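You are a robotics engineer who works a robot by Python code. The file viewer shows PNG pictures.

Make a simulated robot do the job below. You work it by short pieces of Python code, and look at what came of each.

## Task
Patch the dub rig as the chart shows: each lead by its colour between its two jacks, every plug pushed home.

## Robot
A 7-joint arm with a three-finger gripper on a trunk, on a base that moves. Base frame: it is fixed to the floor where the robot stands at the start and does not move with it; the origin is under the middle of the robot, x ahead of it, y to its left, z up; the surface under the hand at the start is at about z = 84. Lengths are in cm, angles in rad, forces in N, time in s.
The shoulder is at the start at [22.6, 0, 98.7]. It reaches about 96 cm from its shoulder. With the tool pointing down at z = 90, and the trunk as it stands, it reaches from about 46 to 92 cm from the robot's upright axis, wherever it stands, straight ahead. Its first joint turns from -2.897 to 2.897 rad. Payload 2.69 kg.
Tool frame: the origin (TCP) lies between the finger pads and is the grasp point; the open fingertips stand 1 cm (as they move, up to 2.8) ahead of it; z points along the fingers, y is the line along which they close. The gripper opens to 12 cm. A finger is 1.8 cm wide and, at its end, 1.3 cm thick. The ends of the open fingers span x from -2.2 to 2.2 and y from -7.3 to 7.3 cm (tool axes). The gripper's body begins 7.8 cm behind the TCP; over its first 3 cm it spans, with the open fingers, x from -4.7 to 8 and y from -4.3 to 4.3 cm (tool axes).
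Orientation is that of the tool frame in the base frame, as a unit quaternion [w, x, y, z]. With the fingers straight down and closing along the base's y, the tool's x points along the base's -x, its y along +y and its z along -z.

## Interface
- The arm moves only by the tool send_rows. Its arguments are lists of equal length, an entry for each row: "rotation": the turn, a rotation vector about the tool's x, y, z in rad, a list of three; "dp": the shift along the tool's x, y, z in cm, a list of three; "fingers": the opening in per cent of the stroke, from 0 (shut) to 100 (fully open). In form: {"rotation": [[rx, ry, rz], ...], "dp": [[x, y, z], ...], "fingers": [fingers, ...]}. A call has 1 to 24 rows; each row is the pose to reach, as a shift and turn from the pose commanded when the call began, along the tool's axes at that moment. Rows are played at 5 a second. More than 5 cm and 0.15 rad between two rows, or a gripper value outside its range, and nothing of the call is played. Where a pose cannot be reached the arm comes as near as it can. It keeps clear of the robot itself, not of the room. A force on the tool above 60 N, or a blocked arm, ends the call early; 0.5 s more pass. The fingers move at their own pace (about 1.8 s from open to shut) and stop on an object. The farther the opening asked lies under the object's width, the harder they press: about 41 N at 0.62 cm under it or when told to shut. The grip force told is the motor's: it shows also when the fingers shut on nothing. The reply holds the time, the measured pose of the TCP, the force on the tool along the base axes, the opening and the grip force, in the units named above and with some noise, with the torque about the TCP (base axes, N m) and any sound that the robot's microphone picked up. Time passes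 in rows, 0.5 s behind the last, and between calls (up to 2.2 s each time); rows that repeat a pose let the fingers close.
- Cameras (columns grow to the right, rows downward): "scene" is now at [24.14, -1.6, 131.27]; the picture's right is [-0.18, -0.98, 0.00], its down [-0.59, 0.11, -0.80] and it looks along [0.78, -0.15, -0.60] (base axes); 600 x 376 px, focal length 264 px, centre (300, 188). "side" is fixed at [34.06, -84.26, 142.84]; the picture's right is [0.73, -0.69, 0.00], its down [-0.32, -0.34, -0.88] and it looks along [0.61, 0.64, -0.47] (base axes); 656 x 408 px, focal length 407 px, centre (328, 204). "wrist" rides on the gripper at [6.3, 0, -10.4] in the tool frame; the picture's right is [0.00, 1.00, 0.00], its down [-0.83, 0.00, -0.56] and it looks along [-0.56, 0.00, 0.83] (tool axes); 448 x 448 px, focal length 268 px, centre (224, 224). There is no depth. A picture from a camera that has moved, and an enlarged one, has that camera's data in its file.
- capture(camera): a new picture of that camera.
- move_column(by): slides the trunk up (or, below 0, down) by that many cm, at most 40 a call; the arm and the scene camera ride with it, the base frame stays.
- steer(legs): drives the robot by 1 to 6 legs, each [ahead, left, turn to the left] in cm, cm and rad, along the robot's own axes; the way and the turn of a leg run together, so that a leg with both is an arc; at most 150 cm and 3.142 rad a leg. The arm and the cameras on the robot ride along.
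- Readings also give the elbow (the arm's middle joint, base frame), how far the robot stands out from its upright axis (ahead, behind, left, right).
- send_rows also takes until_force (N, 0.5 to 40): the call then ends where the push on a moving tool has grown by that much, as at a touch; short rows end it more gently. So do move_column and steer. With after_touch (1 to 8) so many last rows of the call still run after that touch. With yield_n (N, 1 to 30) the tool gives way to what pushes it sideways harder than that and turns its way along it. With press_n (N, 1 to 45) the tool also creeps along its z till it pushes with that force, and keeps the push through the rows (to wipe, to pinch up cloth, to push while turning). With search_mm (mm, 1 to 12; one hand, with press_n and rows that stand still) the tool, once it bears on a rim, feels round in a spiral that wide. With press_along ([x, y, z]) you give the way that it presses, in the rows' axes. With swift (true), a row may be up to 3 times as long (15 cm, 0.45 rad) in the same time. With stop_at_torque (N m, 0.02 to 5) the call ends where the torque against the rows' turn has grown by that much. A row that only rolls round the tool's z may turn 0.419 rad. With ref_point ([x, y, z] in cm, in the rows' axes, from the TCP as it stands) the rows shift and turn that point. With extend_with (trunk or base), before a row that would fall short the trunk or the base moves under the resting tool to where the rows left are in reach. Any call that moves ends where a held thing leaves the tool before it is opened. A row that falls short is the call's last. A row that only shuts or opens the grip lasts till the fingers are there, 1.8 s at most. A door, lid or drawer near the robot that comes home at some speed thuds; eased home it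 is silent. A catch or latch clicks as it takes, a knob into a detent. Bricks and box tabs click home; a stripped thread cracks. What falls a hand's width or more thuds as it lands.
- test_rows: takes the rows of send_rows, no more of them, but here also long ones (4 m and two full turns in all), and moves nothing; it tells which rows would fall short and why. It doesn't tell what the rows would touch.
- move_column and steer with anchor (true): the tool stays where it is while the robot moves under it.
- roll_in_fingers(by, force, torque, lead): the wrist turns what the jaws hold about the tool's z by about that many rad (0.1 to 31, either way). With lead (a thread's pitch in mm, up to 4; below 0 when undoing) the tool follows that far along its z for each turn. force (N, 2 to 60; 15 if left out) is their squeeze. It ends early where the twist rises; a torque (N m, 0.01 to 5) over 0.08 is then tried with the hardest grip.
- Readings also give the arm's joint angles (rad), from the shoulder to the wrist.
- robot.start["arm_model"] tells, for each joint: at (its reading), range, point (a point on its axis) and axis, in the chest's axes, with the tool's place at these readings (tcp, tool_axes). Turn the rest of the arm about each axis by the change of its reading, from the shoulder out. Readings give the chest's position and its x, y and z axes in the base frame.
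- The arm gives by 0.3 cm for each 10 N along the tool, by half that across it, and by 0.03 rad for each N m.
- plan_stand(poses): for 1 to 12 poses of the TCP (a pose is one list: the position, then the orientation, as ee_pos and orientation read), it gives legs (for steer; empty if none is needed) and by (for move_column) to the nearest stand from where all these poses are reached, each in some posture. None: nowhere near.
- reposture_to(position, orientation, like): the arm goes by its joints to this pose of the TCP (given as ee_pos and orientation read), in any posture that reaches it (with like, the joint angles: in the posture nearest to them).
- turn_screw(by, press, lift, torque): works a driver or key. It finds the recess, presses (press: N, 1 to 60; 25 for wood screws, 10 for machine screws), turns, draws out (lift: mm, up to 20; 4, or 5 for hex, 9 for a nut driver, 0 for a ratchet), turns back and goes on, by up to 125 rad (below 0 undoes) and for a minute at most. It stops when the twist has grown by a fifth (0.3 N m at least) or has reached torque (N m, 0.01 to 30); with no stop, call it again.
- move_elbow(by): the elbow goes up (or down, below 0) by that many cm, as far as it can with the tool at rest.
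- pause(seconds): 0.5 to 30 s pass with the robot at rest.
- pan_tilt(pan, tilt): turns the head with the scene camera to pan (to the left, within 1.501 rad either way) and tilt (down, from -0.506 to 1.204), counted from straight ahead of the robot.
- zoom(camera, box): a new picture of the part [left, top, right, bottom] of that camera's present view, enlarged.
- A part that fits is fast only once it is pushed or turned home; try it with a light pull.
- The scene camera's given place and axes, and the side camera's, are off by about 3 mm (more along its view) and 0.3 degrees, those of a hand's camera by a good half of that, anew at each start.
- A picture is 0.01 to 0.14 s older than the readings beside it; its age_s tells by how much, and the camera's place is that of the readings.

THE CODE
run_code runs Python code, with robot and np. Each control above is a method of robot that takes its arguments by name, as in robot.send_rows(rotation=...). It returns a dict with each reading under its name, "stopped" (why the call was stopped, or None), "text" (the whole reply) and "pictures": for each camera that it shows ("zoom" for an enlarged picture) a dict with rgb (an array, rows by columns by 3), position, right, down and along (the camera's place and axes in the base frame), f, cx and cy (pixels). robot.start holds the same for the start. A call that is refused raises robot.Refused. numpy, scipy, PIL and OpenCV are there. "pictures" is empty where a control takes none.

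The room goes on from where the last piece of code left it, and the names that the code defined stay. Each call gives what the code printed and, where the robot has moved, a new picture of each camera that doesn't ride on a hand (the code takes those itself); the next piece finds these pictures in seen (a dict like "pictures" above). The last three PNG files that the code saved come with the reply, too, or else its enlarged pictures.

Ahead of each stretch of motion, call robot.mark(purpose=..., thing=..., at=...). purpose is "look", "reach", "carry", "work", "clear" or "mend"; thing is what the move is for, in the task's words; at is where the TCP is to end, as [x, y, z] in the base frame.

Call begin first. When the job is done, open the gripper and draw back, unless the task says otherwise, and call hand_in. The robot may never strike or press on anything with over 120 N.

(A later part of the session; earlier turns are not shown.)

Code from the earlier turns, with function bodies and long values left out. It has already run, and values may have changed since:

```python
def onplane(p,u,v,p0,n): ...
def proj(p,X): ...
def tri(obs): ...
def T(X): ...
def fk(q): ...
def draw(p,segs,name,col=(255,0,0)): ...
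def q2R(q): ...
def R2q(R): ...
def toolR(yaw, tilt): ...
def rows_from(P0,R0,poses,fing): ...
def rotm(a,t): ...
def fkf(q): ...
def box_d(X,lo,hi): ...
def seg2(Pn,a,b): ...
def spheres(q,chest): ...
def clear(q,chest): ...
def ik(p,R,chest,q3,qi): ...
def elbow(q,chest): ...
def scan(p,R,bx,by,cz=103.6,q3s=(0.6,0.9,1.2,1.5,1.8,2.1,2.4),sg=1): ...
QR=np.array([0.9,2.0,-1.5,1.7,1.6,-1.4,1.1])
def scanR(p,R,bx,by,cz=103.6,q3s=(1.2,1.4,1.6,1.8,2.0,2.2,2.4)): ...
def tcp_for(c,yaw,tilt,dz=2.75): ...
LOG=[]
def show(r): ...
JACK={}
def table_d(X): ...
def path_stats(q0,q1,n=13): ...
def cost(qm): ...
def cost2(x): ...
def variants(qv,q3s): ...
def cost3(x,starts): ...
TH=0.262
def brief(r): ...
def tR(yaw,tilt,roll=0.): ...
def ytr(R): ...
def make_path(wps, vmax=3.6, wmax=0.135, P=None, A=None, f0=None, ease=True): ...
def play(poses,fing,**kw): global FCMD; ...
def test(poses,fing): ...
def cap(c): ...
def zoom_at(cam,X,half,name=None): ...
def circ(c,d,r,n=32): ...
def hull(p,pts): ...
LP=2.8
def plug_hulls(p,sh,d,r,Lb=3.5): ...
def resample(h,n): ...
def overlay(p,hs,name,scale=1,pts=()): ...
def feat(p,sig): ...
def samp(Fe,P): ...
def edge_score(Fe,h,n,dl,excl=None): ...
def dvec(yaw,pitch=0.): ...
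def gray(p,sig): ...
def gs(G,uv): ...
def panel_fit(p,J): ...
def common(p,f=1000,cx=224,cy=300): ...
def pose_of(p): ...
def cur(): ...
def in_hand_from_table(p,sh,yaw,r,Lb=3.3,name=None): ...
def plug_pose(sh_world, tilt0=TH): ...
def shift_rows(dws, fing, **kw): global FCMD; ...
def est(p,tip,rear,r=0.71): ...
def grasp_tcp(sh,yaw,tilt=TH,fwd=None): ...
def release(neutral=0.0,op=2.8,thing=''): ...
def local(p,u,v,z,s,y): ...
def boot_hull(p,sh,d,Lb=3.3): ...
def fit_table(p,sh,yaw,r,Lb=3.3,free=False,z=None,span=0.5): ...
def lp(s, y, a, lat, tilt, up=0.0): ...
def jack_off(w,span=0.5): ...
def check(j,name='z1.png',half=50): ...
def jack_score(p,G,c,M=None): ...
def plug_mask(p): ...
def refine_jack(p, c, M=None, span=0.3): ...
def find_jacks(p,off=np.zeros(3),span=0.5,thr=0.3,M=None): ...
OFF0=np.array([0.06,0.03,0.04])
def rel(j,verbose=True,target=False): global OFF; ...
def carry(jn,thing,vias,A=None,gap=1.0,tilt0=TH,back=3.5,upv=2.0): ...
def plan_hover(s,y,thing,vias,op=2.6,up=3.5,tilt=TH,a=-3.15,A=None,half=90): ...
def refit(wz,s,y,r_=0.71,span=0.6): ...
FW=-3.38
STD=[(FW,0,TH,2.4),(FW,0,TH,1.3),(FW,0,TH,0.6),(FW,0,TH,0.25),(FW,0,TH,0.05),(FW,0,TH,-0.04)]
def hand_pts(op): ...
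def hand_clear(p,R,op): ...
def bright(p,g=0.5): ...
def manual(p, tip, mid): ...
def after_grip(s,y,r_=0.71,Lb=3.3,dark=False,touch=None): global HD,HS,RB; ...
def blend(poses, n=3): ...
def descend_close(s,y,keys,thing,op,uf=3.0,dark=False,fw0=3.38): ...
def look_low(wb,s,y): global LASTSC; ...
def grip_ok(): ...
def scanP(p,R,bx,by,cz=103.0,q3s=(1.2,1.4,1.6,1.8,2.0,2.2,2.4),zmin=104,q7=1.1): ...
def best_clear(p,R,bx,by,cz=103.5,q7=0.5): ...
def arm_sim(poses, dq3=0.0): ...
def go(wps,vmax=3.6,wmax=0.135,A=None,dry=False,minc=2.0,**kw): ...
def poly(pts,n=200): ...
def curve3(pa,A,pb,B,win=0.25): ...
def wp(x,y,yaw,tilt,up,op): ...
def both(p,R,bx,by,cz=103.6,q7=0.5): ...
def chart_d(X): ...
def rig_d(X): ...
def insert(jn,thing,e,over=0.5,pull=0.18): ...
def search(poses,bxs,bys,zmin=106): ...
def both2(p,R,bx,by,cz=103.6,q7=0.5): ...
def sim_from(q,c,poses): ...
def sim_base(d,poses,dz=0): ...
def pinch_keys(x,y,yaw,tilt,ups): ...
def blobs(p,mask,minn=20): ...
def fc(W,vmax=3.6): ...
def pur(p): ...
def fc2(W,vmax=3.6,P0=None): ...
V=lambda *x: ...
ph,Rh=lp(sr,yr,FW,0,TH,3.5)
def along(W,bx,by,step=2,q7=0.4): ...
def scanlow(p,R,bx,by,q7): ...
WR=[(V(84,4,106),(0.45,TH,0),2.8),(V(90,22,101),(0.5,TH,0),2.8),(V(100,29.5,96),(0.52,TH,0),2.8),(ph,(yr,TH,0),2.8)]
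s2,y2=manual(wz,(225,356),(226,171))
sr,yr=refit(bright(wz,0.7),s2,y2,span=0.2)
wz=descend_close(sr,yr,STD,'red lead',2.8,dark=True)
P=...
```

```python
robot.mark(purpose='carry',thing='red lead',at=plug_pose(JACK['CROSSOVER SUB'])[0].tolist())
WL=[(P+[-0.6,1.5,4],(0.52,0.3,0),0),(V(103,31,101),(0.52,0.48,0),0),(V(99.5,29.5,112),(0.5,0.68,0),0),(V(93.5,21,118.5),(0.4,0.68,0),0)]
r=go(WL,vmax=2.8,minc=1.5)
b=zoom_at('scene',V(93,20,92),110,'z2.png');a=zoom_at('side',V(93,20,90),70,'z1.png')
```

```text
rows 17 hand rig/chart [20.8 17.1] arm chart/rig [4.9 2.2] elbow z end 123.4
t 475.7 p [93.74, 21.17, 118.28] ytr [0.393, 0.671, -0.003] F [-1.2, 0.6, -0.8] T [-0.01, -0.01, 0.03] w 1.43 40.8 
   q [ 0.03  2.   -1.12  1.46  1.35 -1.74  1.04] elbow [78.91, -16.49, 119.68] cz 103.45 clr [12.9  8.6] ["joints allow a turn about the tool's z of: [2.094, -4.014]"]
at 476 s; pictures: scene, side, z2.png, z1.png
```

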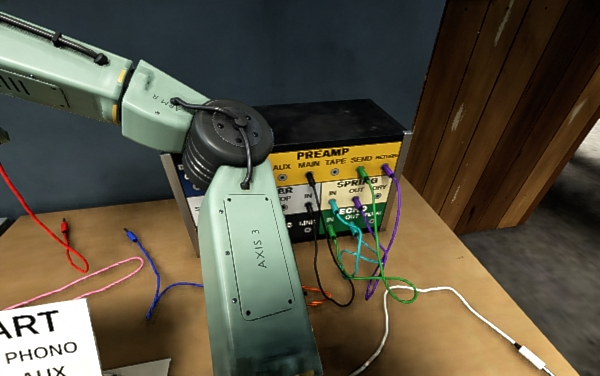

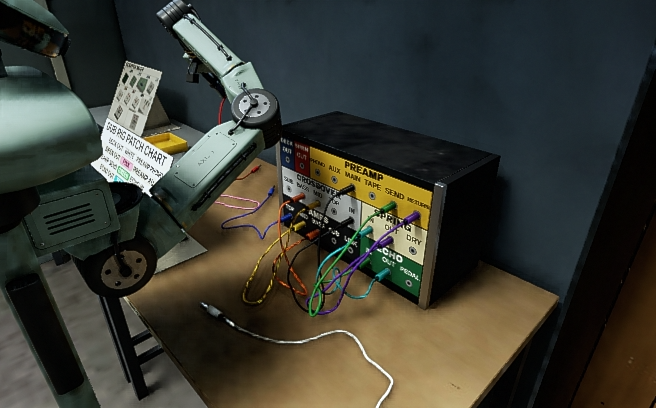

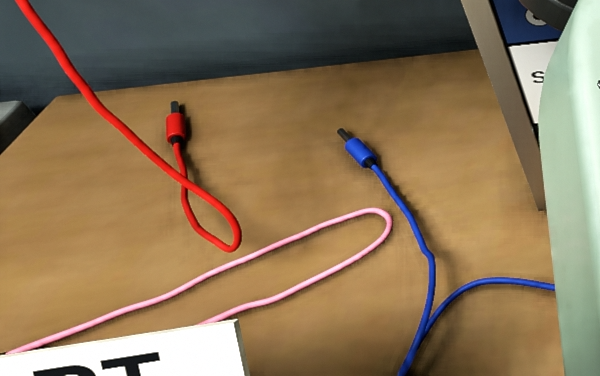

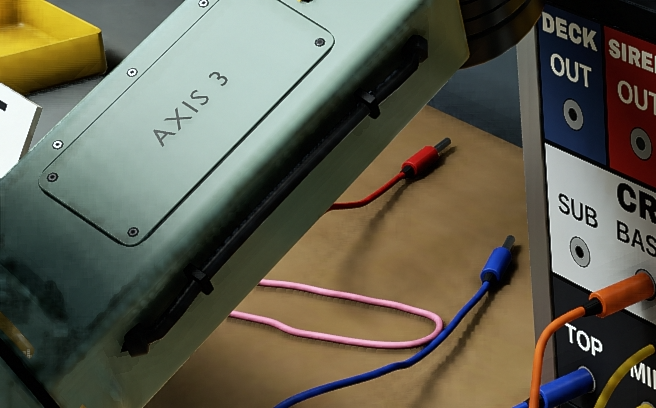

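```python
vias=[(V(87,10,112.5),(0.28,0.45,0),0),(V(83.5,-1.5,105.5),(0.1,TH,0),0)]
j=JACK['CROSSOVER SUB'];pp,Rp=plug_pose(j+OFF0-[LP+1.0,0,0]);a_=ytr(Rp)
W=vias+[(pp+[-2.5,0,1.8],a_,0),(pp,a_,0)];o=fc2(W);along(W,23.8,-18.8,3,1.0)
if o[:,1].min()>3: e=carry('CROSSOVER SUB','red lead',vias,back=2.5,upv=1.8)
```

```text
every row is in reach min chart,rig,elbz,err,hang,table [ 10.7   6.8 105.7   0.   38.8  13.3] err 0.02 [ 0.72  1.58 -1.02  2.2   1.63 -1.98  1.41]
[ 93.  21. 118.] [] (124, 14.7, 11.9, np.float64(0.0))
[ 88.  13. 114.] [] (124, 15.7, 13.0, np.float64(2.1))
[ 85.   4. 109.] [] (124, 15.3, 12.7, np.float64(3.2))
[ 83.  -5. 104.] [] (124, 12.1, 8.1, np.float64(3.0))
[85. -8. 99.] [] (123, 11.2, 7.4, np.float64(0.0))
[85. -8. 99.] [] (123, 11.2, 7.4, np.float64(0.0))
rows 13 hand rig/chart [4.1 5.6] arm chart/rig [10.7  6.8] elbow z end 105.7
t 478.8 p [85.33, -7.6, 99.07] ytr [0.017, 0.269, 0.004] F [-0.2, -0.5, -0.9] T [0.01, -0.01, -0.04] w 1.43 40.7 
   q [ 0.85  1.82 -1.13  2.21  1.77 -1.71  1.39] elbow [71.57, -42.46, 113.59] cz 103.33 clr [11.1  7.6] ["joints allow a turn about the tool's z of: [1.571, -4.363]"] 
jacks 2 T res [0.06 0.01] off [ 0.03 -0.06  0.09] shoulder-jack [-4.   -0.06 -0.08] dir [1.0, -0.003, 0.003]
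at 479 s; pictures: scene, side, z1.png
```

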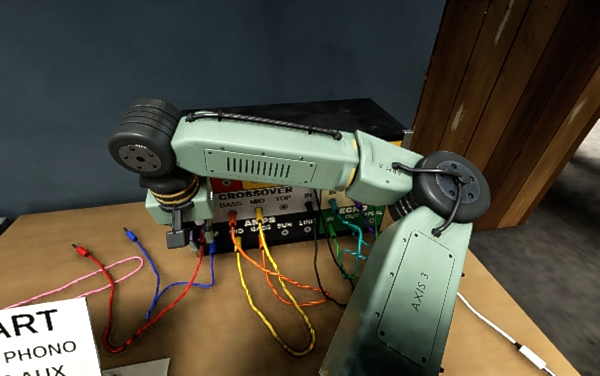

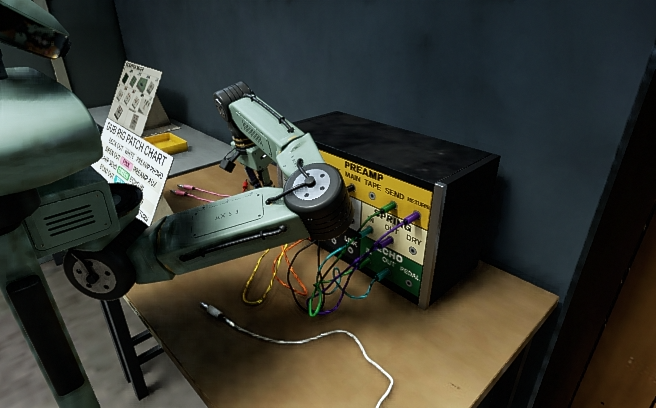

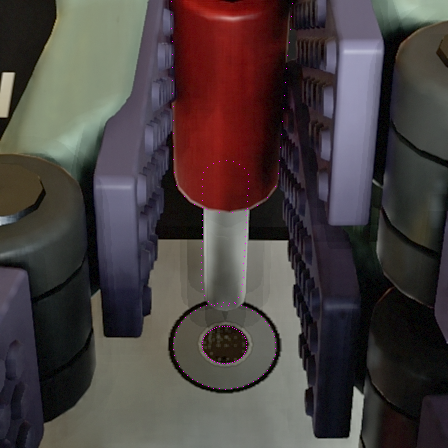

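```python
ok=insert('CROSSOVER SUB','red lead',e)
b=zoom_at('scene',V(99,21,85),55,'z2.png')
```

```text
t 480.7 p [88.12, -7.71, 99.26] ytr [0.01, 0.261, -0.003] F [-6.1, -4.1, -0.8] T [-0.11, 0.15, -0.21] w 1.43 40.5 
   q [ 0.82  1.81 -1.17  2.12  1.74 -1.72  1.33] elbow [72.45, -41.56, 113.54] cz 103.34 clr [13.3  4.7] ["joints allow a turn about the tool's z of: [1.745, -4.363]"] 
jacks 1  res [0.01] off [ 0.   -0.01  0.03] shoulder-jack [-1.19  0.03  0.02] dir [1.0, -0.008, -0.005]
t 482.4 p [89.4, -7.62, 99.17] ytr [0.014, 0.257, -0.004] F [-16.6, -4.0, -0.6] T [-0.08, 0.28, -0.21] w 1.43 41.2 
   q [ 0.8   1.81 -1.18  2.07  1.72 -1.72  1.3 ] elbow [72.95, -41.28, 113.11] cz 103.29 clr [14.2  3.5] ["joints allow a turn about the tool's z of: [1.745, -4.189]", 'heard: snap'] 
jacks 1  res [0.] off [0.03 0.01 0.04] shoulder-jack [-0.01  0.03  0.01] dir [1.0, -0.005, -0.009]
t 483.3 p [89.19, -7.71, 99.11] ytr [0.019, 0.273, 0.003] F [6.0, -0.8, -0.1] T [-0.04, -0.11, 0.0] w 1.43 41.4 
   q [ 0.82  1.82 -1.18  2.1   1.72 -1.7   1.31] elbow [72.92, -42.02, 113.58] cz 103.23 clr [13.7  3.8] ['mean force: [6.64, -0.52, -0.53]', "joints allow a turn about the tool's z of: [1.745, -4.189]"] 
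jacks 1  res [0.] off [0.07 0.04 0.04] shoulder-jack [ 0.02 -0.   -0.04] dir [1.0, -0.004, 0.009]
HOLDS
at 483 s; pictures: scene, side, z1.png, z2.png
```

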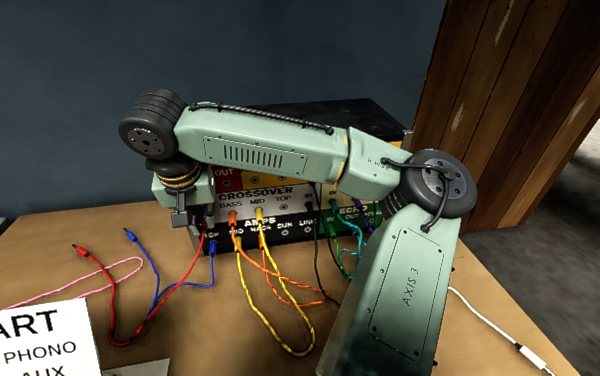

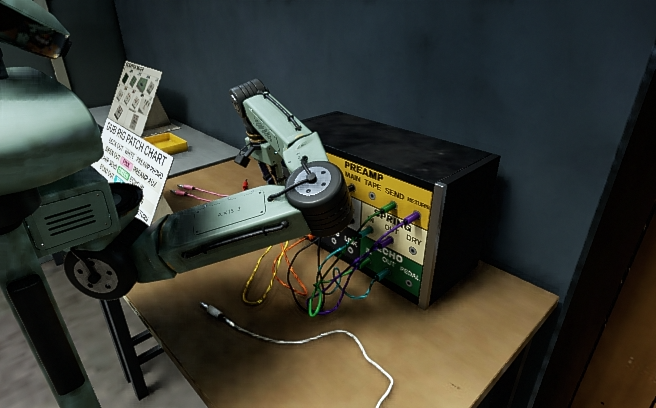

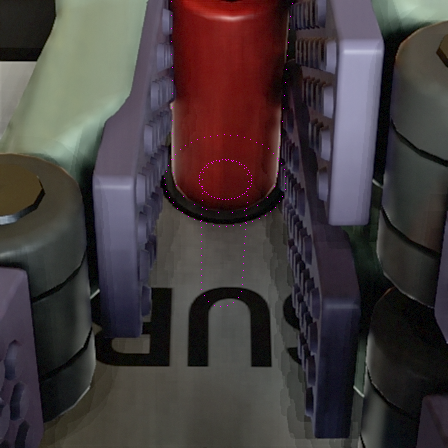

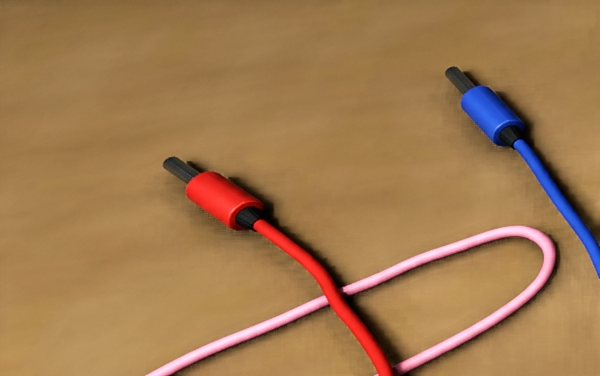

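```python
sr,yr,L_=est(b,(166,160),(246,214));print(sr,yr,L_);sb,yb,L_=est(b,(449,69),(508,131));print(sb,yb,L_)
def ik3(p,R,bx,by,q7,q3s=(1.3,1.6,1.9,2.2)):
    chest=np.array([bx+12.7,by,103.3]);qi=QR.copy();qi[6]=q7;out=[]
    for q3 in q3s:
        q,e=ik(np.array(p,float),R,chest,-q3,qi)
        if e<0.1: qi=q;c=clear(q,chest);out.append((round(elbow(q,chest)[2]),round(c[0],1),round(c[1],1)))
    return out
for nm,(s,y) in dict(red=(sr,yr),blue=(sb,yb)).items():
    pl,Rl=lp(s,y,FW,0,TH,0)
    for bx,by in [(23.8,-18.8),(21,-18.8),(18,-18.8),(18,-14),(15,-18.8),(15,-14),(12,-14),(12,-9),(9,-9),(9,-4)]: print(nm,bx,by,ik3(pl,Rl,bx,by,0.0))
```

```text
[100.32  25.68  84.71] 0.8885099659958899 6.4633941737757725
[103.85  15.28  84.71] 0.7010154089498204 6.3578949269976865
red 23.8 -18.8 [(102, 12.1, -0.9), (109, 12.7, -0.6), (116, 11.9, 1.0), (121, 10.6, 4.4)]
red 21 -18.8 [(102, 11.0, 1.0), (109, 12.0, 1.0), (115, 11.1, 2.2), (119, 10.0, 5.0)]
red 18 -18.8 [(103, 7.8, 3.0), (108, 9.6, 3.0), (113, 8.2, 3.9), (117, 7.2, 5.9)]
red 18 -14 [(102, 8.3, 2.7), (109, 9.4, 2.7), (115, 8.7, 3.9), (119, 7.9, 6.5)]
red 15 -18.8 [(104, 4.2, 5.3), (108, 5.8, 5.2), (112, 4.6, 5.9), (115, 3.7, 7.3)]
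red 15 -14 [(103, 5.1, 4.7), (108, 6.7, 4.7), (113, 5.6, 5.6), (117, 5.1, 7.5)]
red 12 -14 [(104, 1.4, 7.0), (108, 2.9, 7.0), (111, 1.9, 7.6), (115, 1.5, 8.8)]
red 12 -9 [(103, 1.8, 6.7), (108, 3.3, 6.7), (113, 2.6, 7.5), (117, 2.6, 9.1)]
red 9 -9 [(104, -1.5, 8.9), (108, -0.4, 8.8), (111, -1.0, 9.3), (114, -0.8, 10.5)]
red 9 -4 [(103, -1.5, 8.8), (108, -0.4, 8.7), (112, -0.9, 9.5), (116, -0.5, 10.8)]
blue 23.8 -18.8 [(101, 15.2, -4.3), (110, 15.7, -4.1), (118, 15.7, -2.9)]
blue 21 -18.8 [(102, 15.3, -3.3), (109, 16.1, -3.0), (116, 15.8, -2.2), (121, 14.5, 0.0)]
blue 18 -18.8 [(102, 14.5, -2.1), (109, 15.2, -1.9), (115, 14.1, -1.2), (119, 12.6, 0.4)]
blue 18 -14 [(102, 12.4, -1.9), (109, 13.4, -1.7), (116, 13.4, -0.8), (121, 12.1, 1.0)]
blue 15 -18.8 [(103, 11.7, -0.7), (108, 12.3, -0.6), (113, 11.4, -0.0), (117, 10.0, 1.0)]
blue 15 -14 [(102, 11.3, -0.6), (109, 12.0, -0.5), (114, 11.0, 0.2), (119, 9.7, 1.4)]
blue 12 -14 [(103, 8.4, 0.8), (108, 8.9, 0.7), (113, 8.1, 1.2), (116, 6.9, 2.1)]
blue 12 -9 [(103, 7.7, 1.0), (108, 8.3, 0.9), (114, 7.4, 1.5), (118, 6.5, 2.5)]
blue 9 -9 [(104, 4.5, 2.2), (108, 5.0, 2.1), (112, 4.3, 2.5), (115, 3.4, 3.3)]
blue 9 -4 [(103, 3.6, 2.5), (108, 4.1, 2.5), (112, 3.3, 2.9), (116, 2.9, 3.8)]
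at 483 s; pictures: none, as the robot has not moved
```

```python
release(0.18,2.8,'red lead');P,R=cur()
r=go([(P+[-1.8,0,3],(0.02,TH,0),2.8),(V(85.5,-3,105),(0.15,TH,0),2.8)])
robot.mark(purpose='reach',thing='red lead',at=lp(sr,yr,FW,0,TH,0)[0].tolist())
bx,by,bh=LOG[-1]['robot x, y, heading']
r=brief(robot.steer(legs=[[15.2-bx,-14-by,0]],anchor=True));print(LOG[-1]['robot x, y, heading'])
ph,Rh=lp(sr,yr,FW,0,TH,3.5)
WR=[(V(88.5,11,101),(0.5,TH,0),2.8),(V(94.5,20.5,95.5),(0.8,TH,0),2.8)]
o=fc2(WR+[(ph,(yr,TH,0),2.8)])
if o[:,:2].min()>3: wz=plan_hover(sr,yr,'red lead',WR,op=2.8,a=FW)
```

```text
t 484.0 p [89.24, -7.5, 99.18] ytr [0.016, 0.267, 0.002] F [0.5, 0.8, -0.7] T [0.0, -0.05, 0.01] w 2.82 0.1 
   q [ 0.81  1.82 -1.18  2.09  1.72 -1.7   1.31] elbow [72.94, -41.37, 113.21] cz 103.23 clr [13.9  3.7] ["joints allow a turn about the tool's z of: [1.745, -4.189]"] 
rows 5 hand rig/chart [0.8 7.9] arm chart/rig [13.6  4.5] elbow z end 116.9
t 485.3 p [85.51, -2.94, 104.91] ytr [0.151, 0.263, -0.004] F [0.2, -0.4, -0.4] T [0.0, 0.0, -0.03] w 2.82 0.0 
   q [ 0.71  1.91 -1.07  2.05  1.85 -1.76  1.29] elbow [74.09, -37.96, 117.0] cz 103.44 clr [13.5  9.8] ["joints allow a turn about the tool's z of: [1.745, -4.363]"] 
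t 488.0 p [85.56, -3.03, 104.91] ytr [0.153, 0.263, -0.002] F [-0.5, -0.2, -0.5] T [-0.02, -0.02, 0.01] w 2.82 0.0 
   q [ 0.75  1.85 -1.13  1.85  1.75 -1.76  1.02] elbow [65.13, -34.76, 114.91] cz 103.29 clr [13.6  9.8]  
[15.32, -14.2, -0.003]
every row is in reach min chart,rig,elbz,err,hang,table [  6.4   4.5 107.2   0.   99.   15.4] err 0.02 [ 0.02  1.67 -1.43  1.07  1.55 -1.49  0.17]
rows 12 hand rig/chart [4.5 7.8] arm chart/rig [6.4 4.5] elbow z end 107.2
t 490.7 p [97.93, 23.16, 90.91] ytr [0.886, 0.261, -0.002] F [-0.1, -0.2, -0.4] T [-0.03, 0.0, 0.02] w 2.82 0.0 
   q [ 0.02  1.68 -1.43  1.07  1.55 -1.49  0.18] elbow [73.88, -10.63, 107.39] cz 102.97 clr [6.4 4.4] ["joints allow a turn about the tool's z of: [2.793, -3.142]"]
at 491 s; pictures: scene, side, z1.png
```

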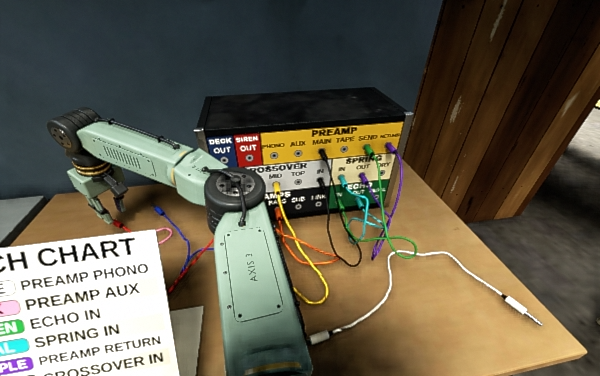

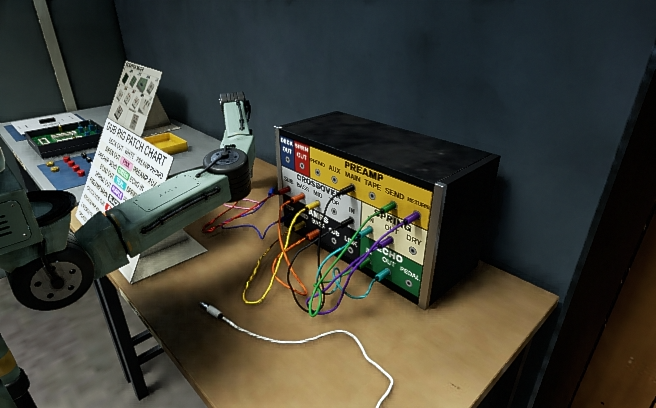

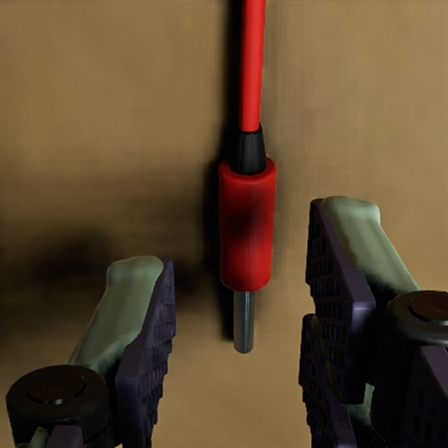

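```python
s2,y2=manual(wz,(243,353),(247,174));sr,yr=refit(bright(wz,0.7),s2,y2,span=0.2);print(s2,y2)
wz=descend_close(sr,yr,STD,'red lead',2.8,dark=True)
print(wz is not None and grip_ok())
a=zoom_at('side',V(82,-24,92),60,'z1.png');b=zoom_at('scene',V(82,-24,92),60,'z3.png')
```

```text
plug [99.76 25.88 84.71] 0.878 score 9.4
[99.81 25.93 84.71] 0.8811130938104299
t 492.8 p [97.8, 23.3, 87.32] ytr [0.878, 0.271, 0.001] F [0.5, 0.1, 0.5] T [-0.01, 0.02, 0.01] w 2.82 0.0 
   q [ 0.04  1.62 -1.44  1.11  1.5  -1.44  0.21] elbow [74.17, -11.25, 105.12] cz 102.97 clr [6.9 4.2] ["joints allow a turn about the tool's z of: [2.793, -3.142]"] 
forward 3.24 left 0.13 dyaw -0.001 up 0.0 score 9.0
t 493.8 p [97.73, 23.26, 87.33] ytr [0.876, 0.265, 0.007] F [-0.6, 0.7, 0.1] T [0.02, 0.0, 0.03] w 1.46 40.5 
   q [ 0.04  1.61 -1.44  1.12  1.5  -1.45  0.21] elbow [73.95, -11.59, 105.24] cz 102.97 clr [7.  4.2] ['mean force: [0.03, 0.59, 0.17]', "joints allow a turn about the tool's z of: [2.793, -3.142]"] 
HS [-2.59 -0.06  3.41] HD [-0.965, -0.003, 0.263] P [97.58 23.05 87.32] forward 3.4
True
at 494 s; pictures: scene, side, z2.png, z1.png, z3.png
```

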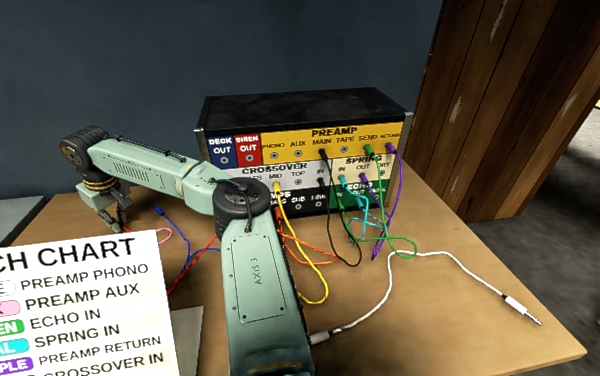

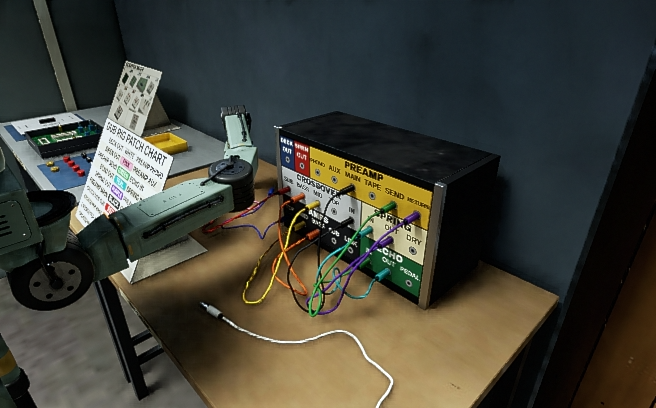

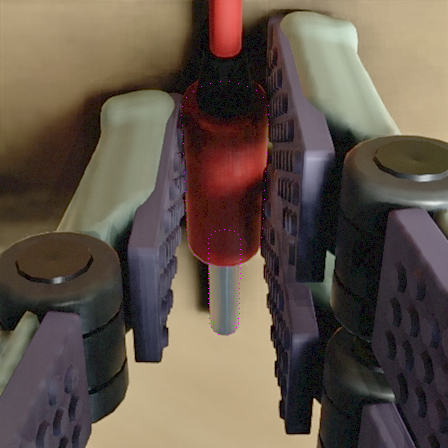

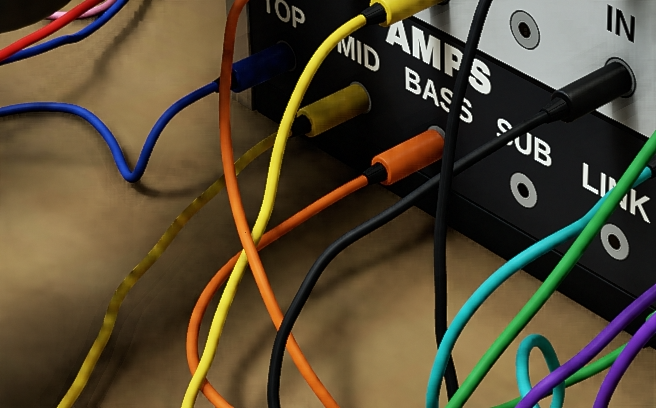

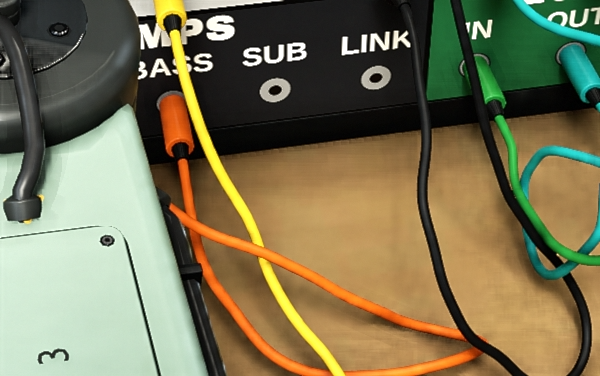

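```python
def poly3(pa,A,pb,B):
    B=np.array(B,float);t=np.linspace(0,len(B)-1,120);Bs=np.c_[np.interp(t,range(len(B)),B[:,0]),np.interp(t,range(len(B)),B[:,1])];out=[]
    for u,v in A:
        best=min((tri([(pa,u,v),(pb,*x)]) for x in Bs),key=lambda z:z[1][0]);out.append((best[0].round(1).tolist(),best[1][0]))
    return out
print('yellow',poly3(a,[(365,15),(320,55),(290,115),(270,195),(250,250),(222,320),(190,395)],b,[(173,35),(182,90),(205,140),(240,205),(260,252),(285,305),(335,370)]))
print('orange',poly3(a,[(228,100),(232,180),(250,250),(275,315),(305,370),(330,400)],b,[(172,208),(210,232),(260,252),(320,280),(370,305),(420,326),(465,338)]))
print('black m4',poly3(a,[(545,113),(480,150),(400,205),(330,250),(295,305),(275,370)],b,[(408,10),(422,80),(427,140),(423,195),(440,270),(470,335)]))
print('black t4',poly3(a,[(485,5),(460,90),(445,180),(440,300)],b,[(455,0),(470,60),(490,150),(520,220),(570,280)]))
```

```text
yellow [([88.4, -19.1, 96.6], 0.01), ([85.7, -19.2, 95.6], 0.03), ([83.3, -20.0, 94.0], 0.01), ([81.1, -21.3, 91.6], 0.02), ([79.4, -22.0, 90.0], 0.01), ([76.8, -23.2, 88.3], 0.02), ([74.8, -24.3, 86.9], 0.62)]
orange [([81.0, -18.0, 94.0], 0.82), ([80.5, -19.4, 91.7], 0.01), ([78.8, -22.7, 90.6], 0.0), ([78.0, -25.3, 89.1], 0.0), ([77.9, -27.2, 87.5], 0.01), ([78.4, -28.1, 86.2], 0.01)]
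black m4 [([88.0, -30.5, 96.7], 0.0), ([84.8, -30.2, 96.2], 0.02), ([81.1, -29.6, 95.1], 0.02), ([78.2, -28.8, 94.0], 0.01), ([76.3, -28.9, 92.4], 0.01), ([74.6, -29.6, 90.6], 0.01)]
black t4 [([83.6, -30.9, 102.2], 1.2), ([82.8, -31.2, 100.2], 0.01), ([81.4, -31.9, 97.2], 0.03), ([80.0, -33.0, 92.9], 0.01)]
at 494 s; pictures: none, as the robot has not moved
```

```python
P,R=cur()
vias=[(P+[-1.2,-0.3,4.5],(0.85,TH,0),0),(V(89.5,12,101),(0.55,TH,0),0),(V(82,-3,106),(0.2,TH,0),0),(V(79.5,-15,106.5),(0.05,TH,0),0),(V(82,-23.8,103),(0,TH,0),0)]
j=JACK['AMPS SUB'];pp,Rp=plug_pose(j+OFF0-[LP+1.0,0,0]);a_=ytr(Rp)
o=fc2(vias+[(pp+[-1,0,5],a_,0),(pp,a_,0)])
if o[:,:2].min()>3: e=carry('AMPS SUB','red lead',vias,back=1.0,upv=5.0)
```

```text
every row is in reach min chart,rig,elbz,err,hang,table [  6.8   4.6 101.6   0.   99.   10.1] err 0.01 [ 1.22  1.49 -1.23  2.02  1.46 -1.72  0.75]
rows 23 hand rig/chart [3.9 6. ] arm chart/rig [6.8 4.6] elbow z end 101.6
t 498.8 p [85.36, -24.13, 90.86] ytr [-0.003, 0.263, -0.006] F [0.3, 0.1, 0.3] T [0.0, 0.0, 0.0] w 1.46 40.4 
   q [ 1.26  1.63 -1.32  2.04  1.55 -1.59  0.79] elbow [52.37, -46.89, 105.59] cz 102.94 clr [17.9  7. ] ["joints allow a turn about the tool's z of: [2.269, -3.665]"] 
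jacks 1 T res [0.] off [0.08 0.17 0.07] shoulder-jack [-4.02  0.31 -0.14] dir [1.0, -0.001, -0.004]
at 499 s; pictures: scene, side, z1.png
```

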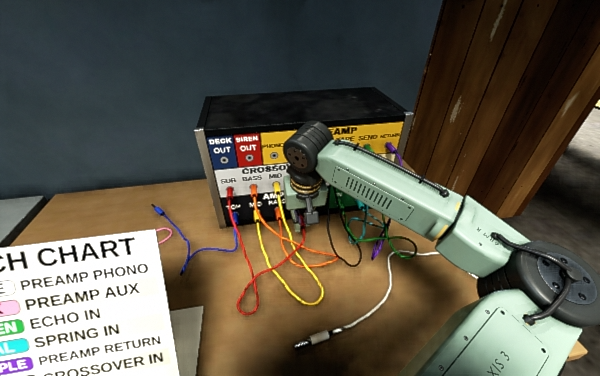

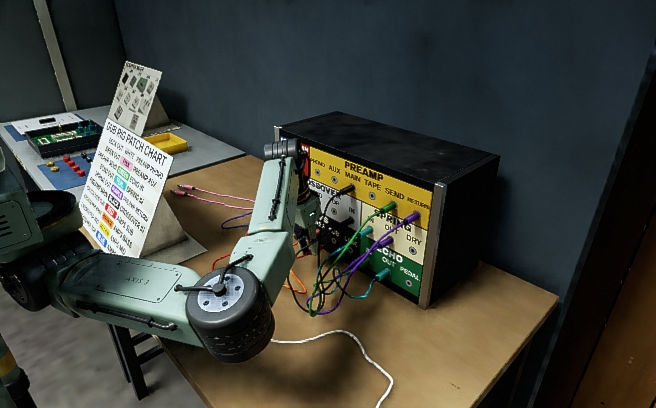

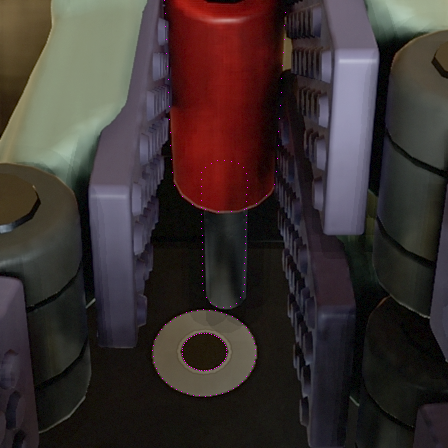

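```python
es=np.array([e]+[rel(j,verbose=False,target=True) for _ in range(2)]);print(es.round(2));e=es.mean(0)
ok=insert('AMPS SUB','red lead',e)
b=zoom_at('scene',V(97,10,85),60,'z2.png')
```

```text
[[-4.02  0.31 -0.14]
 [-4.02  0.31 -0.14]
 [-4.02  0.31 -0.14]]
t 500.9 p [88.27, -24.5, 91.04] ytr [-0.004, 0.265, 0.003] F [-3.1, 0.1, -0.1] T [0.0, 0.03, 0.03] w 1.46 40.8 
   q [ 1.21  1.62 -1.33  1.94  1.53 -1.57  0.74] elbow [54.28, -46.05, 106.0] cz 103.42 clr [18.2  4.6] ["joints allow a turn about the tool's z of: [2.269, -3.665]"] 
jacks 1  res [0.01] off [0.13 0.09 0.09] shoulder-jack [-1.17 -0.08  0.02] dir [1.0, -0.001, -0.001]
t 502.9 p [89.56, -24.46, 91.0] ytr [-0.001, 0.257, 0.004] F [-11.5, 1.8, 1.2] T [0.04, 0.22, 0.03] w 1.46 40.5 
   q [ 1.18  1.62 -1.34  1.89  1.53 -1.58  0.72] elbow [55.06, -45.72, 105.97] cz 103.43 clr [18.3  3.1] ["joints allow a turn about the tool's z of: [2.269, -3.665]", 'heard: snap'] 
jacks 1  res [0.01] off [0.09 0.09 0.04] shoulder-jack [-0.02 -0.01  0.09] dir [1.0, 0.002, -0.007]
t 503.9 p [89.42, -24.41, 90.96] ytr [-0.001, 0.277, 0.006] F [5.7, 1.0, -0.7] T [0.02, -0.07, 0.07] w 1.46 40.4 
   q [ 1.19  1.62 -1.33  1.91  1.51 -1.57  0.73] elbow [54.9, -46.06, 105.96] cz 103.33 clr [18.1  3.4] ['mean force: [5.3, 1.83, -0.5]', "joints allow a turn about the tool's z of: [2.269, -3.665]"] 
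jacks 1  res [0.01] off [0.09 0.11 0.03] shoulder-jack [ 0.04 -0.03  0.03] dir [1.0, -0.0, 0.01]
HOLDS
at 504 s; pictures: scene, side, z1.png, z2.png
```

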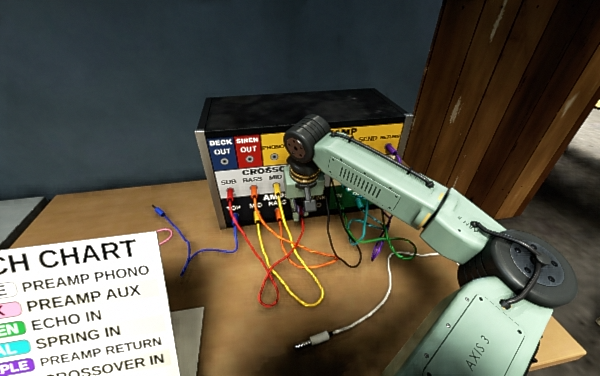

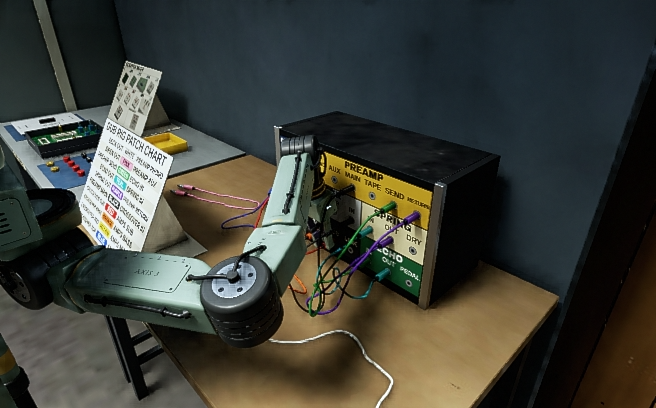

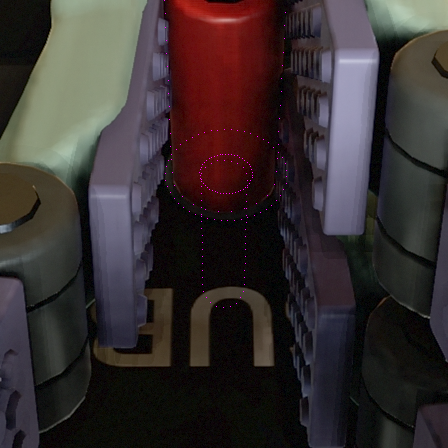

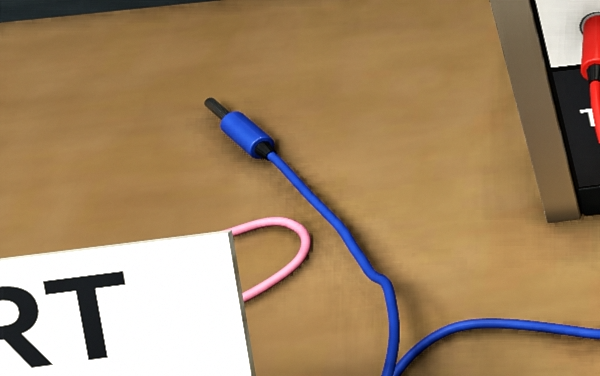

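```python
sb,yb,L_=est(b,(208,100),(261,149));print(sb,yb,L_)
pl,Rl=lp(sb,yb,FW,0,TH,0)
for bx,by in [(9,-9),(8,-9),(8,-12),(7,-12),(7,-15),(6,-18),(8,-18)]: print(bx,by,ik3(pl,Rl,bx,by,0.0))
release(0.15,2.6,'red lead');P,R=cur()
r=go([(P+[-1.8,0,3],(0,TH,0),2.6),(V(85.5,-24.3,101.5),(0,TH,0),2.6),(V(80.5,-17,107),(0.15,TH,0),2.8),(V(83.5,-4,106),(0.4,TH,0),2.8)])
```

```text
[103.76  15.17  84.71] 0.6754251656660128 6.509222986337286
9 -9 [(103, 4.6, 2.3), (108, 5.1, 2.2), (112, 4.4, 2.7), (115, 3.5, 3.5)]
8 -9 [(104, 3.4, 2.8), (108, 3.8, 2.7), (111, 3.2, 3.1), (114, 2.3, 3.8)]
8 -12 [(104, 3.5, 2.7), (107, 3.9, 2.7), (111, 3.4, 3.0), (113, 2.3, 3.6)]
7 -12 [(105, 1.9, 3.3), (107, 2.3, 3.3), (110, 1.9, 3.5), (112, 0.9, 4.1)]
7 -15 [(105, 1.2, 3.6), (107, 1.5, 3.5), (109, 1.2, 3.7), (111, 0.5, 4.2)]
6 -18 []
8 -18 [(105, 2.2, 3.2), (107, 2.5, 3.2), (109, 2.2, 3.4), (110, 1.5, 3.8)]
t 504.7 p [89.34, -24.53, 91.19] ytr [-0.001, 0.265, -0.004] F [-0.7, 0.0, 0.6] T [0.0, 0.0, 0.03] w 2.6 0.0 
   q [ 1.18  1.62 -1.34  1.9   1.52 -1.58  0.73] elbow [55.07, -45.68, 106.08] cz 103.34 clr [18.2  3.4] ["joints allow a turn about the tool's z of: [2.269, -3.665]"] 
rows 12 hand rig/chart [0.9 8.7] arm chart/rig [13.2  3.9] elbow z end 116.2
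t 507.6 p [83.79, -4.13, 106.04] ytr [0.392, 0.268, 0.002] F [-0.1, -0.9, 0.3] T [0.0, 0.02, 0.0] w 2.84 0.0 
   q [ 0.85  1.9  -1.11  1.89  1.85 -1.68  0.76] elbow [62.82, -36.65, 116.39] cz 103.28 clr [13.5 11.5] ["joints allow a turn about the tool's z of: [2.269, -3.665]"]
at 508 s; pictures: scene, side
```

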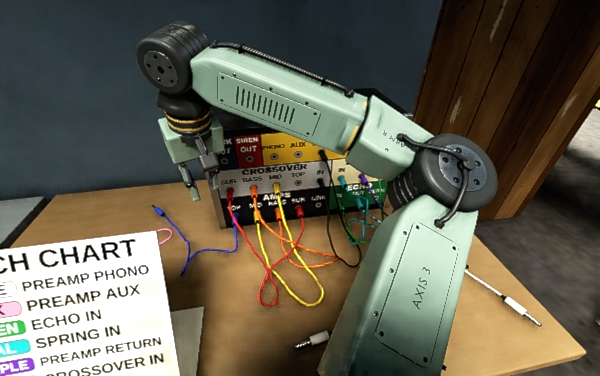

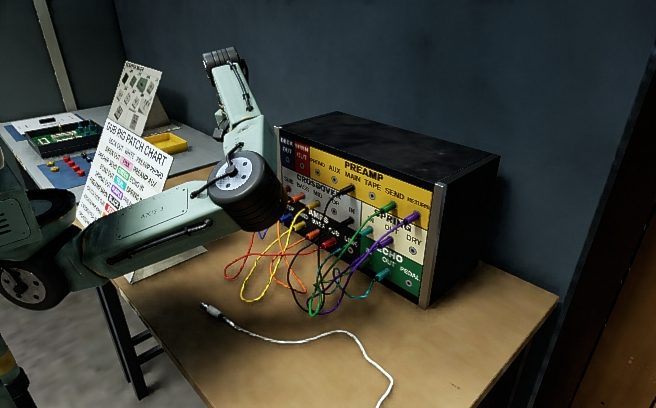

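```python
robot.mark(purpose='reach',thing='blue lead',at=lp(sb,yb,FW,0,TH,0)[0].tolist())
bx,by,bh=LOG[-1]['robot x, y, heading']
r=brief(robot.steer(legs=[[8.4-bx,-10-by,0]],anchor=True));print(LOG[-1]['robot x, y, heading'])
ph,Rh=lp(sb,yb,FW,0,TH,3.5)
WR=[(V(89,8,101),(0.55,TH,0),2.8),(V(97,13,95.5),(0.66,TH,0),2.8)]
o=fc2(WR+[(ph,(yb,TH,0),2.8)])
if o[:,:2].min()>2.2: wz=plan_hover(sb,yb,'blue lead',WR,op=2.8,a=FW)
```

```text
t 509.7 p [83.94, -4.19, 106.1] ytr [0.392, 0.266, 0.0] F [-1.0, -0.1, 0.2] T [-0.01, -0.01, -0.04] w 2.84 0.0 
   q [ 0.82  1.87 -1.17  1.67  1.79 -1.7   0.55] elbow [56.75, -32.35, 115.66] cz 103.12 clr [13.7 11.3]  
[8.36, -9.61, 0.001]
every row is in reach min chart,rig,elbz,err,hang,table [  3.9   2.7 107.9   0.   99.   16.3] err 0.01 [ 0.14  1.69 -1.47  0.83  1.59 -1.46  0.03]
rows 11 hand rig/chart [5.1 7.7] arm chart/rig [3.9 2.7] elbow z end 107.9
t 512.2 p [101.15, 12.98, 90.67] ytr [0.672, 0.259, -0.001] F [-0.6, 0.4, 0.7] T [0.02, -0.03, -0.01] w 2.84 0.0 
   q [ 0.14  1.68 -1.45  0.83  1.56 -1.47  0.03] elbow [67.14, -10.99, 107.39] cz 103.13 clr [4.2 2.4] ["joints allow a turn about the tool's z of: [2.967, -2.967]"]
at 512 s; pictures: scene, side, z1.png
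```

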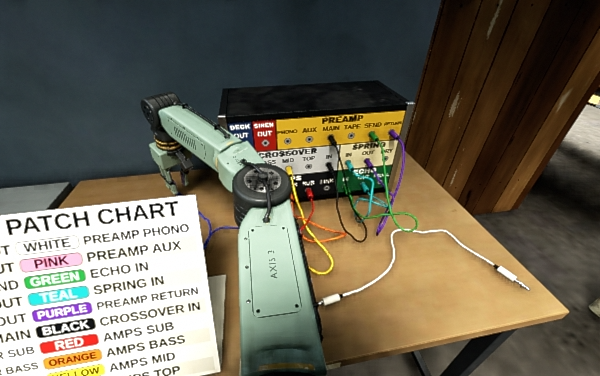

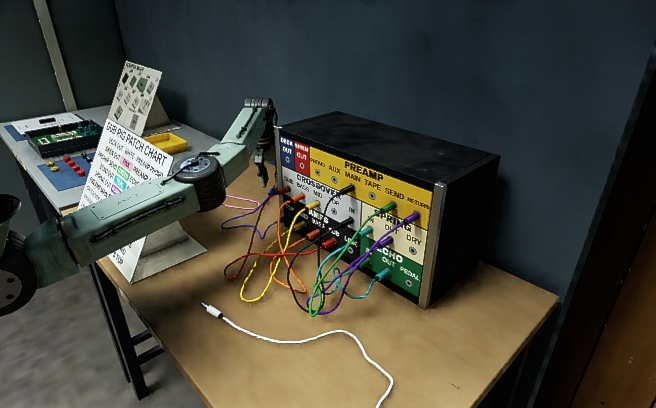

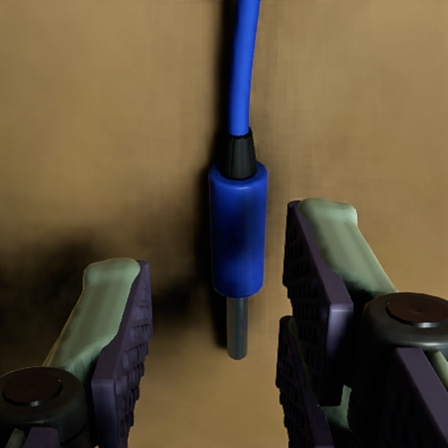

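```python
s2,y2=manual(wz,(237,359),(238,177));sb,yb=refit(bright(wz,0.6),s2,y2,span=0.2);print(s2,y2)
wz=descend_close(sb,yb,STD,'blue lead',2.8,dark=True)
if wz is not None and grip_ok():
    P,R=cur()
    vias=[(P+[-1.5,0.2,4.5],(0.65,TH,0),0),(V(90.5,9,101),(0.45,TH,0),0),(V(83,-3.5,106),(0.2,TH,0),0),(V(80,-15,106.5),(0.05,TH,0),0),(V(81.5,-23.5,104),(0,TH,0),0)]
    e=carry('CROSSOVER TOP','blue lead',vias,back=1.8,upv=2.0)
```

```text
plug [103.5   15.48  84.71] 0.691 score 9.9
[103.57  15.52  84.71] 0.6946498356596087
t 514.2 p [100.93, 13.53, 87.32] ytr [0.688, 0.269, 0.002] F [-0.2, 0.2, 0.7] T [0.03, 0.01, -0.03] w 2.84 0.0 
   q [ 0.16  1.64 -1.48  0.89  1.56 -1.42  0.05] elbow [67.41, -11.48, 106.22] cz 103.14 clr [4.6 2.4] ["joints allow a turn about the tool's z of: [2.967, -2.967]"] 
forward 3.18 left -0.06 dyaw 0.002 up 0.1 score 8.7
t 515.3 p [100.99, 13.26, 87.37] ytr [0.689, 0.263, 0.008] F [0.4, 0.0, 0.1] T [-0.01, 0.03, -0.02] w 1.42 41.2 
   q [ 0.16  1.64 -1.48  0.89  1.56 -1.42  0.04] elbow [67.32, -11.84, 105.87] cz 103.14 clr [4.7 2.2] ['mean force: [0.46, 0.17, 0.25]', "joints allow a turn about the tool's z of: [2.967, -2.967]"] 
HS [-2.54 -0.02  3.39] HD [-0.965, 0.019, 0.26] P [100.86  13.2   87.32] forward 3.33
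rows 20 hand rig/chart [3.8 6.8] arm chart/rig [4.5 2.5] elbow z end 110.2
t 519.9 p [85.44, -24.31, 99.37] ytr [-0.027, 0.261, -0.003] F [-0.4, 0.1, -0.9] T [0.01, -0.04, -0.02] w 1.42 40.5 
   q [ 1.14  1.74 -1.24  1.67  1.63 -1.67  0.59] elbow [49.22, -40.13, 110.46] cz 103.12 clr [21.6  7.5] ["joints allow a turn about the tool's z of: [2.443, -3.491]"] 
jacks 2 T res [0.03 0.  ] off [0.07 0.06 0.04] shoulder-jack [-4.2   0.07  0.27] dir [1.0, -0.002, -0.001]
at 520 s; pictures: scene, side, z3.png, z2.png, z1.png
```

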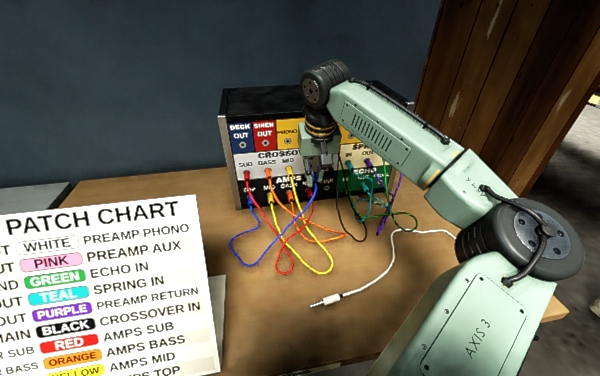

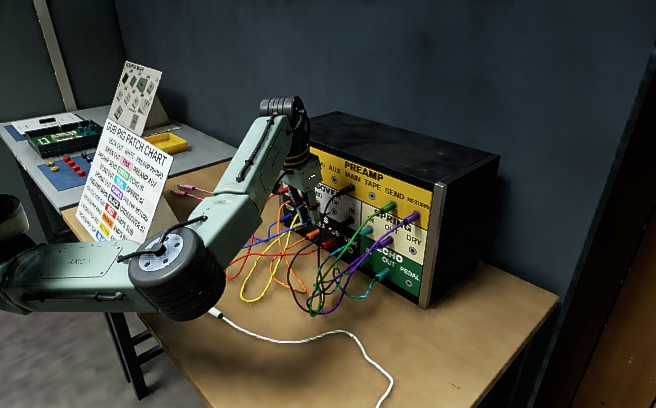

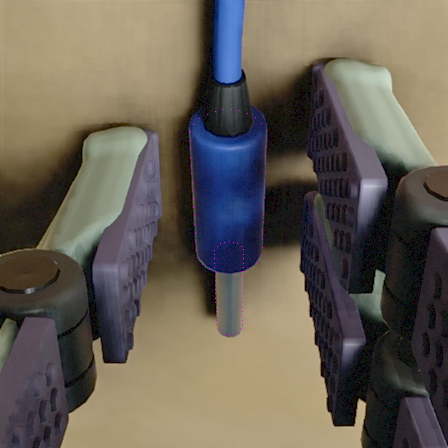

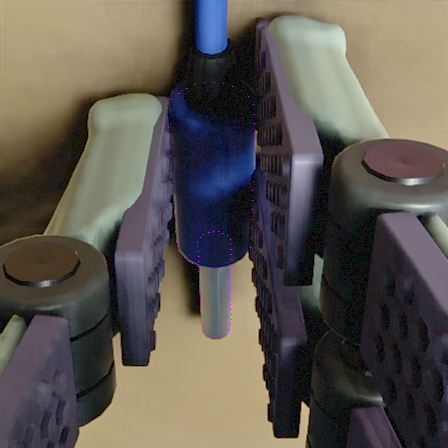

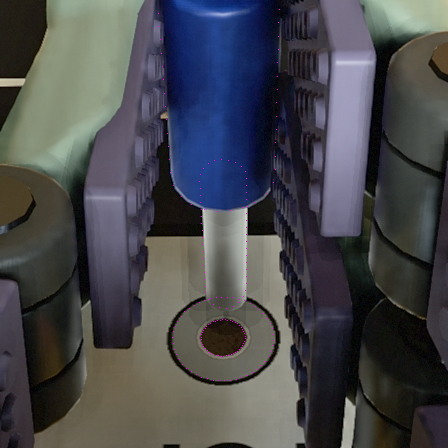

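```python
ok=insert('CROSSOVER TOP','blue lead',e+[0.06,0,-0.06])
a=zoom_at('side',V(82,33,85),35,'z2.png');b=zoom_at('scene',V(59,-17,85),45,'z3.png')
```

```text
t 521.9 p [88.48, -24.28, 99.18] ytr [-0.027, 0.261, -0.003] F [-8.8, 0.2, 3.7] T [-0.03, 0.07, 0.0] w 1.42 40.7 
   q [ 1.06  1.74 -1.26  1.55  1.6  -1.66  0.54] elbow [51.63, -38.99, 110.42] cz 103.13 clr [21.9  4.5] ["joints allow a turn about the tool's z of: [2.443, -3.491]"] 
jacks 1  res [0.01] off [0.15 0.03 0.1 ] shoulder-jack [-1.17  0.05 -0.01] dir [1.0, -0.002, -0.001]
t 523.7 p [89.64, -24.26, 99.35] ytr [-0.021, 0.247, -0.003] F [-17.8, 0.8, 1.0] T [0.0, 0.37, 0.05] w 1.42 40.7 
   q [ 1.02  1.76 -1.28  1.48  1.61 -1.66  0.51] elbow [52.53, -37.89, 110.82] cz 103.11 clr [22.   3.2] ["joints allow a turn about the tool's z of: [2.443, -3.491]", 'heard: snap'] 
jacks 1  res [0.02] off [0.19 0.03 0.12] shoulder-jack [ 0.02  0.04 -0.02] dir [1.0, 0.002, -0.015]
t 524.6 p [89.62, -24.22, 99.21] ytr [-0.025, 0.273, -0.003] F [8.7, -1.2, 2.4] T [0.03, -0.12, 0.05] w 1.42 40.9 
   q [ 1.04  1.75 -1.27  1.52  1.6  -1.64  0.53] elbow [51.89, -38.31, 110.42] cz 103.17 clr [21.8  3.6] ['mean force: [7.97, -1.22, 2.14]', "joints allow a turn about the tool's z of: [2.443, -3.491]"] 
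jacks 1  res [0.01] off [ 0.11 -0.01  0.08] shoulder-jack [-0.02  0.05 -0.  ] dir [1.0, 0.001, 0.008]
HOLDS
at 525 s; pictures: scene, side, z1.png, z2.png, z3.png
```

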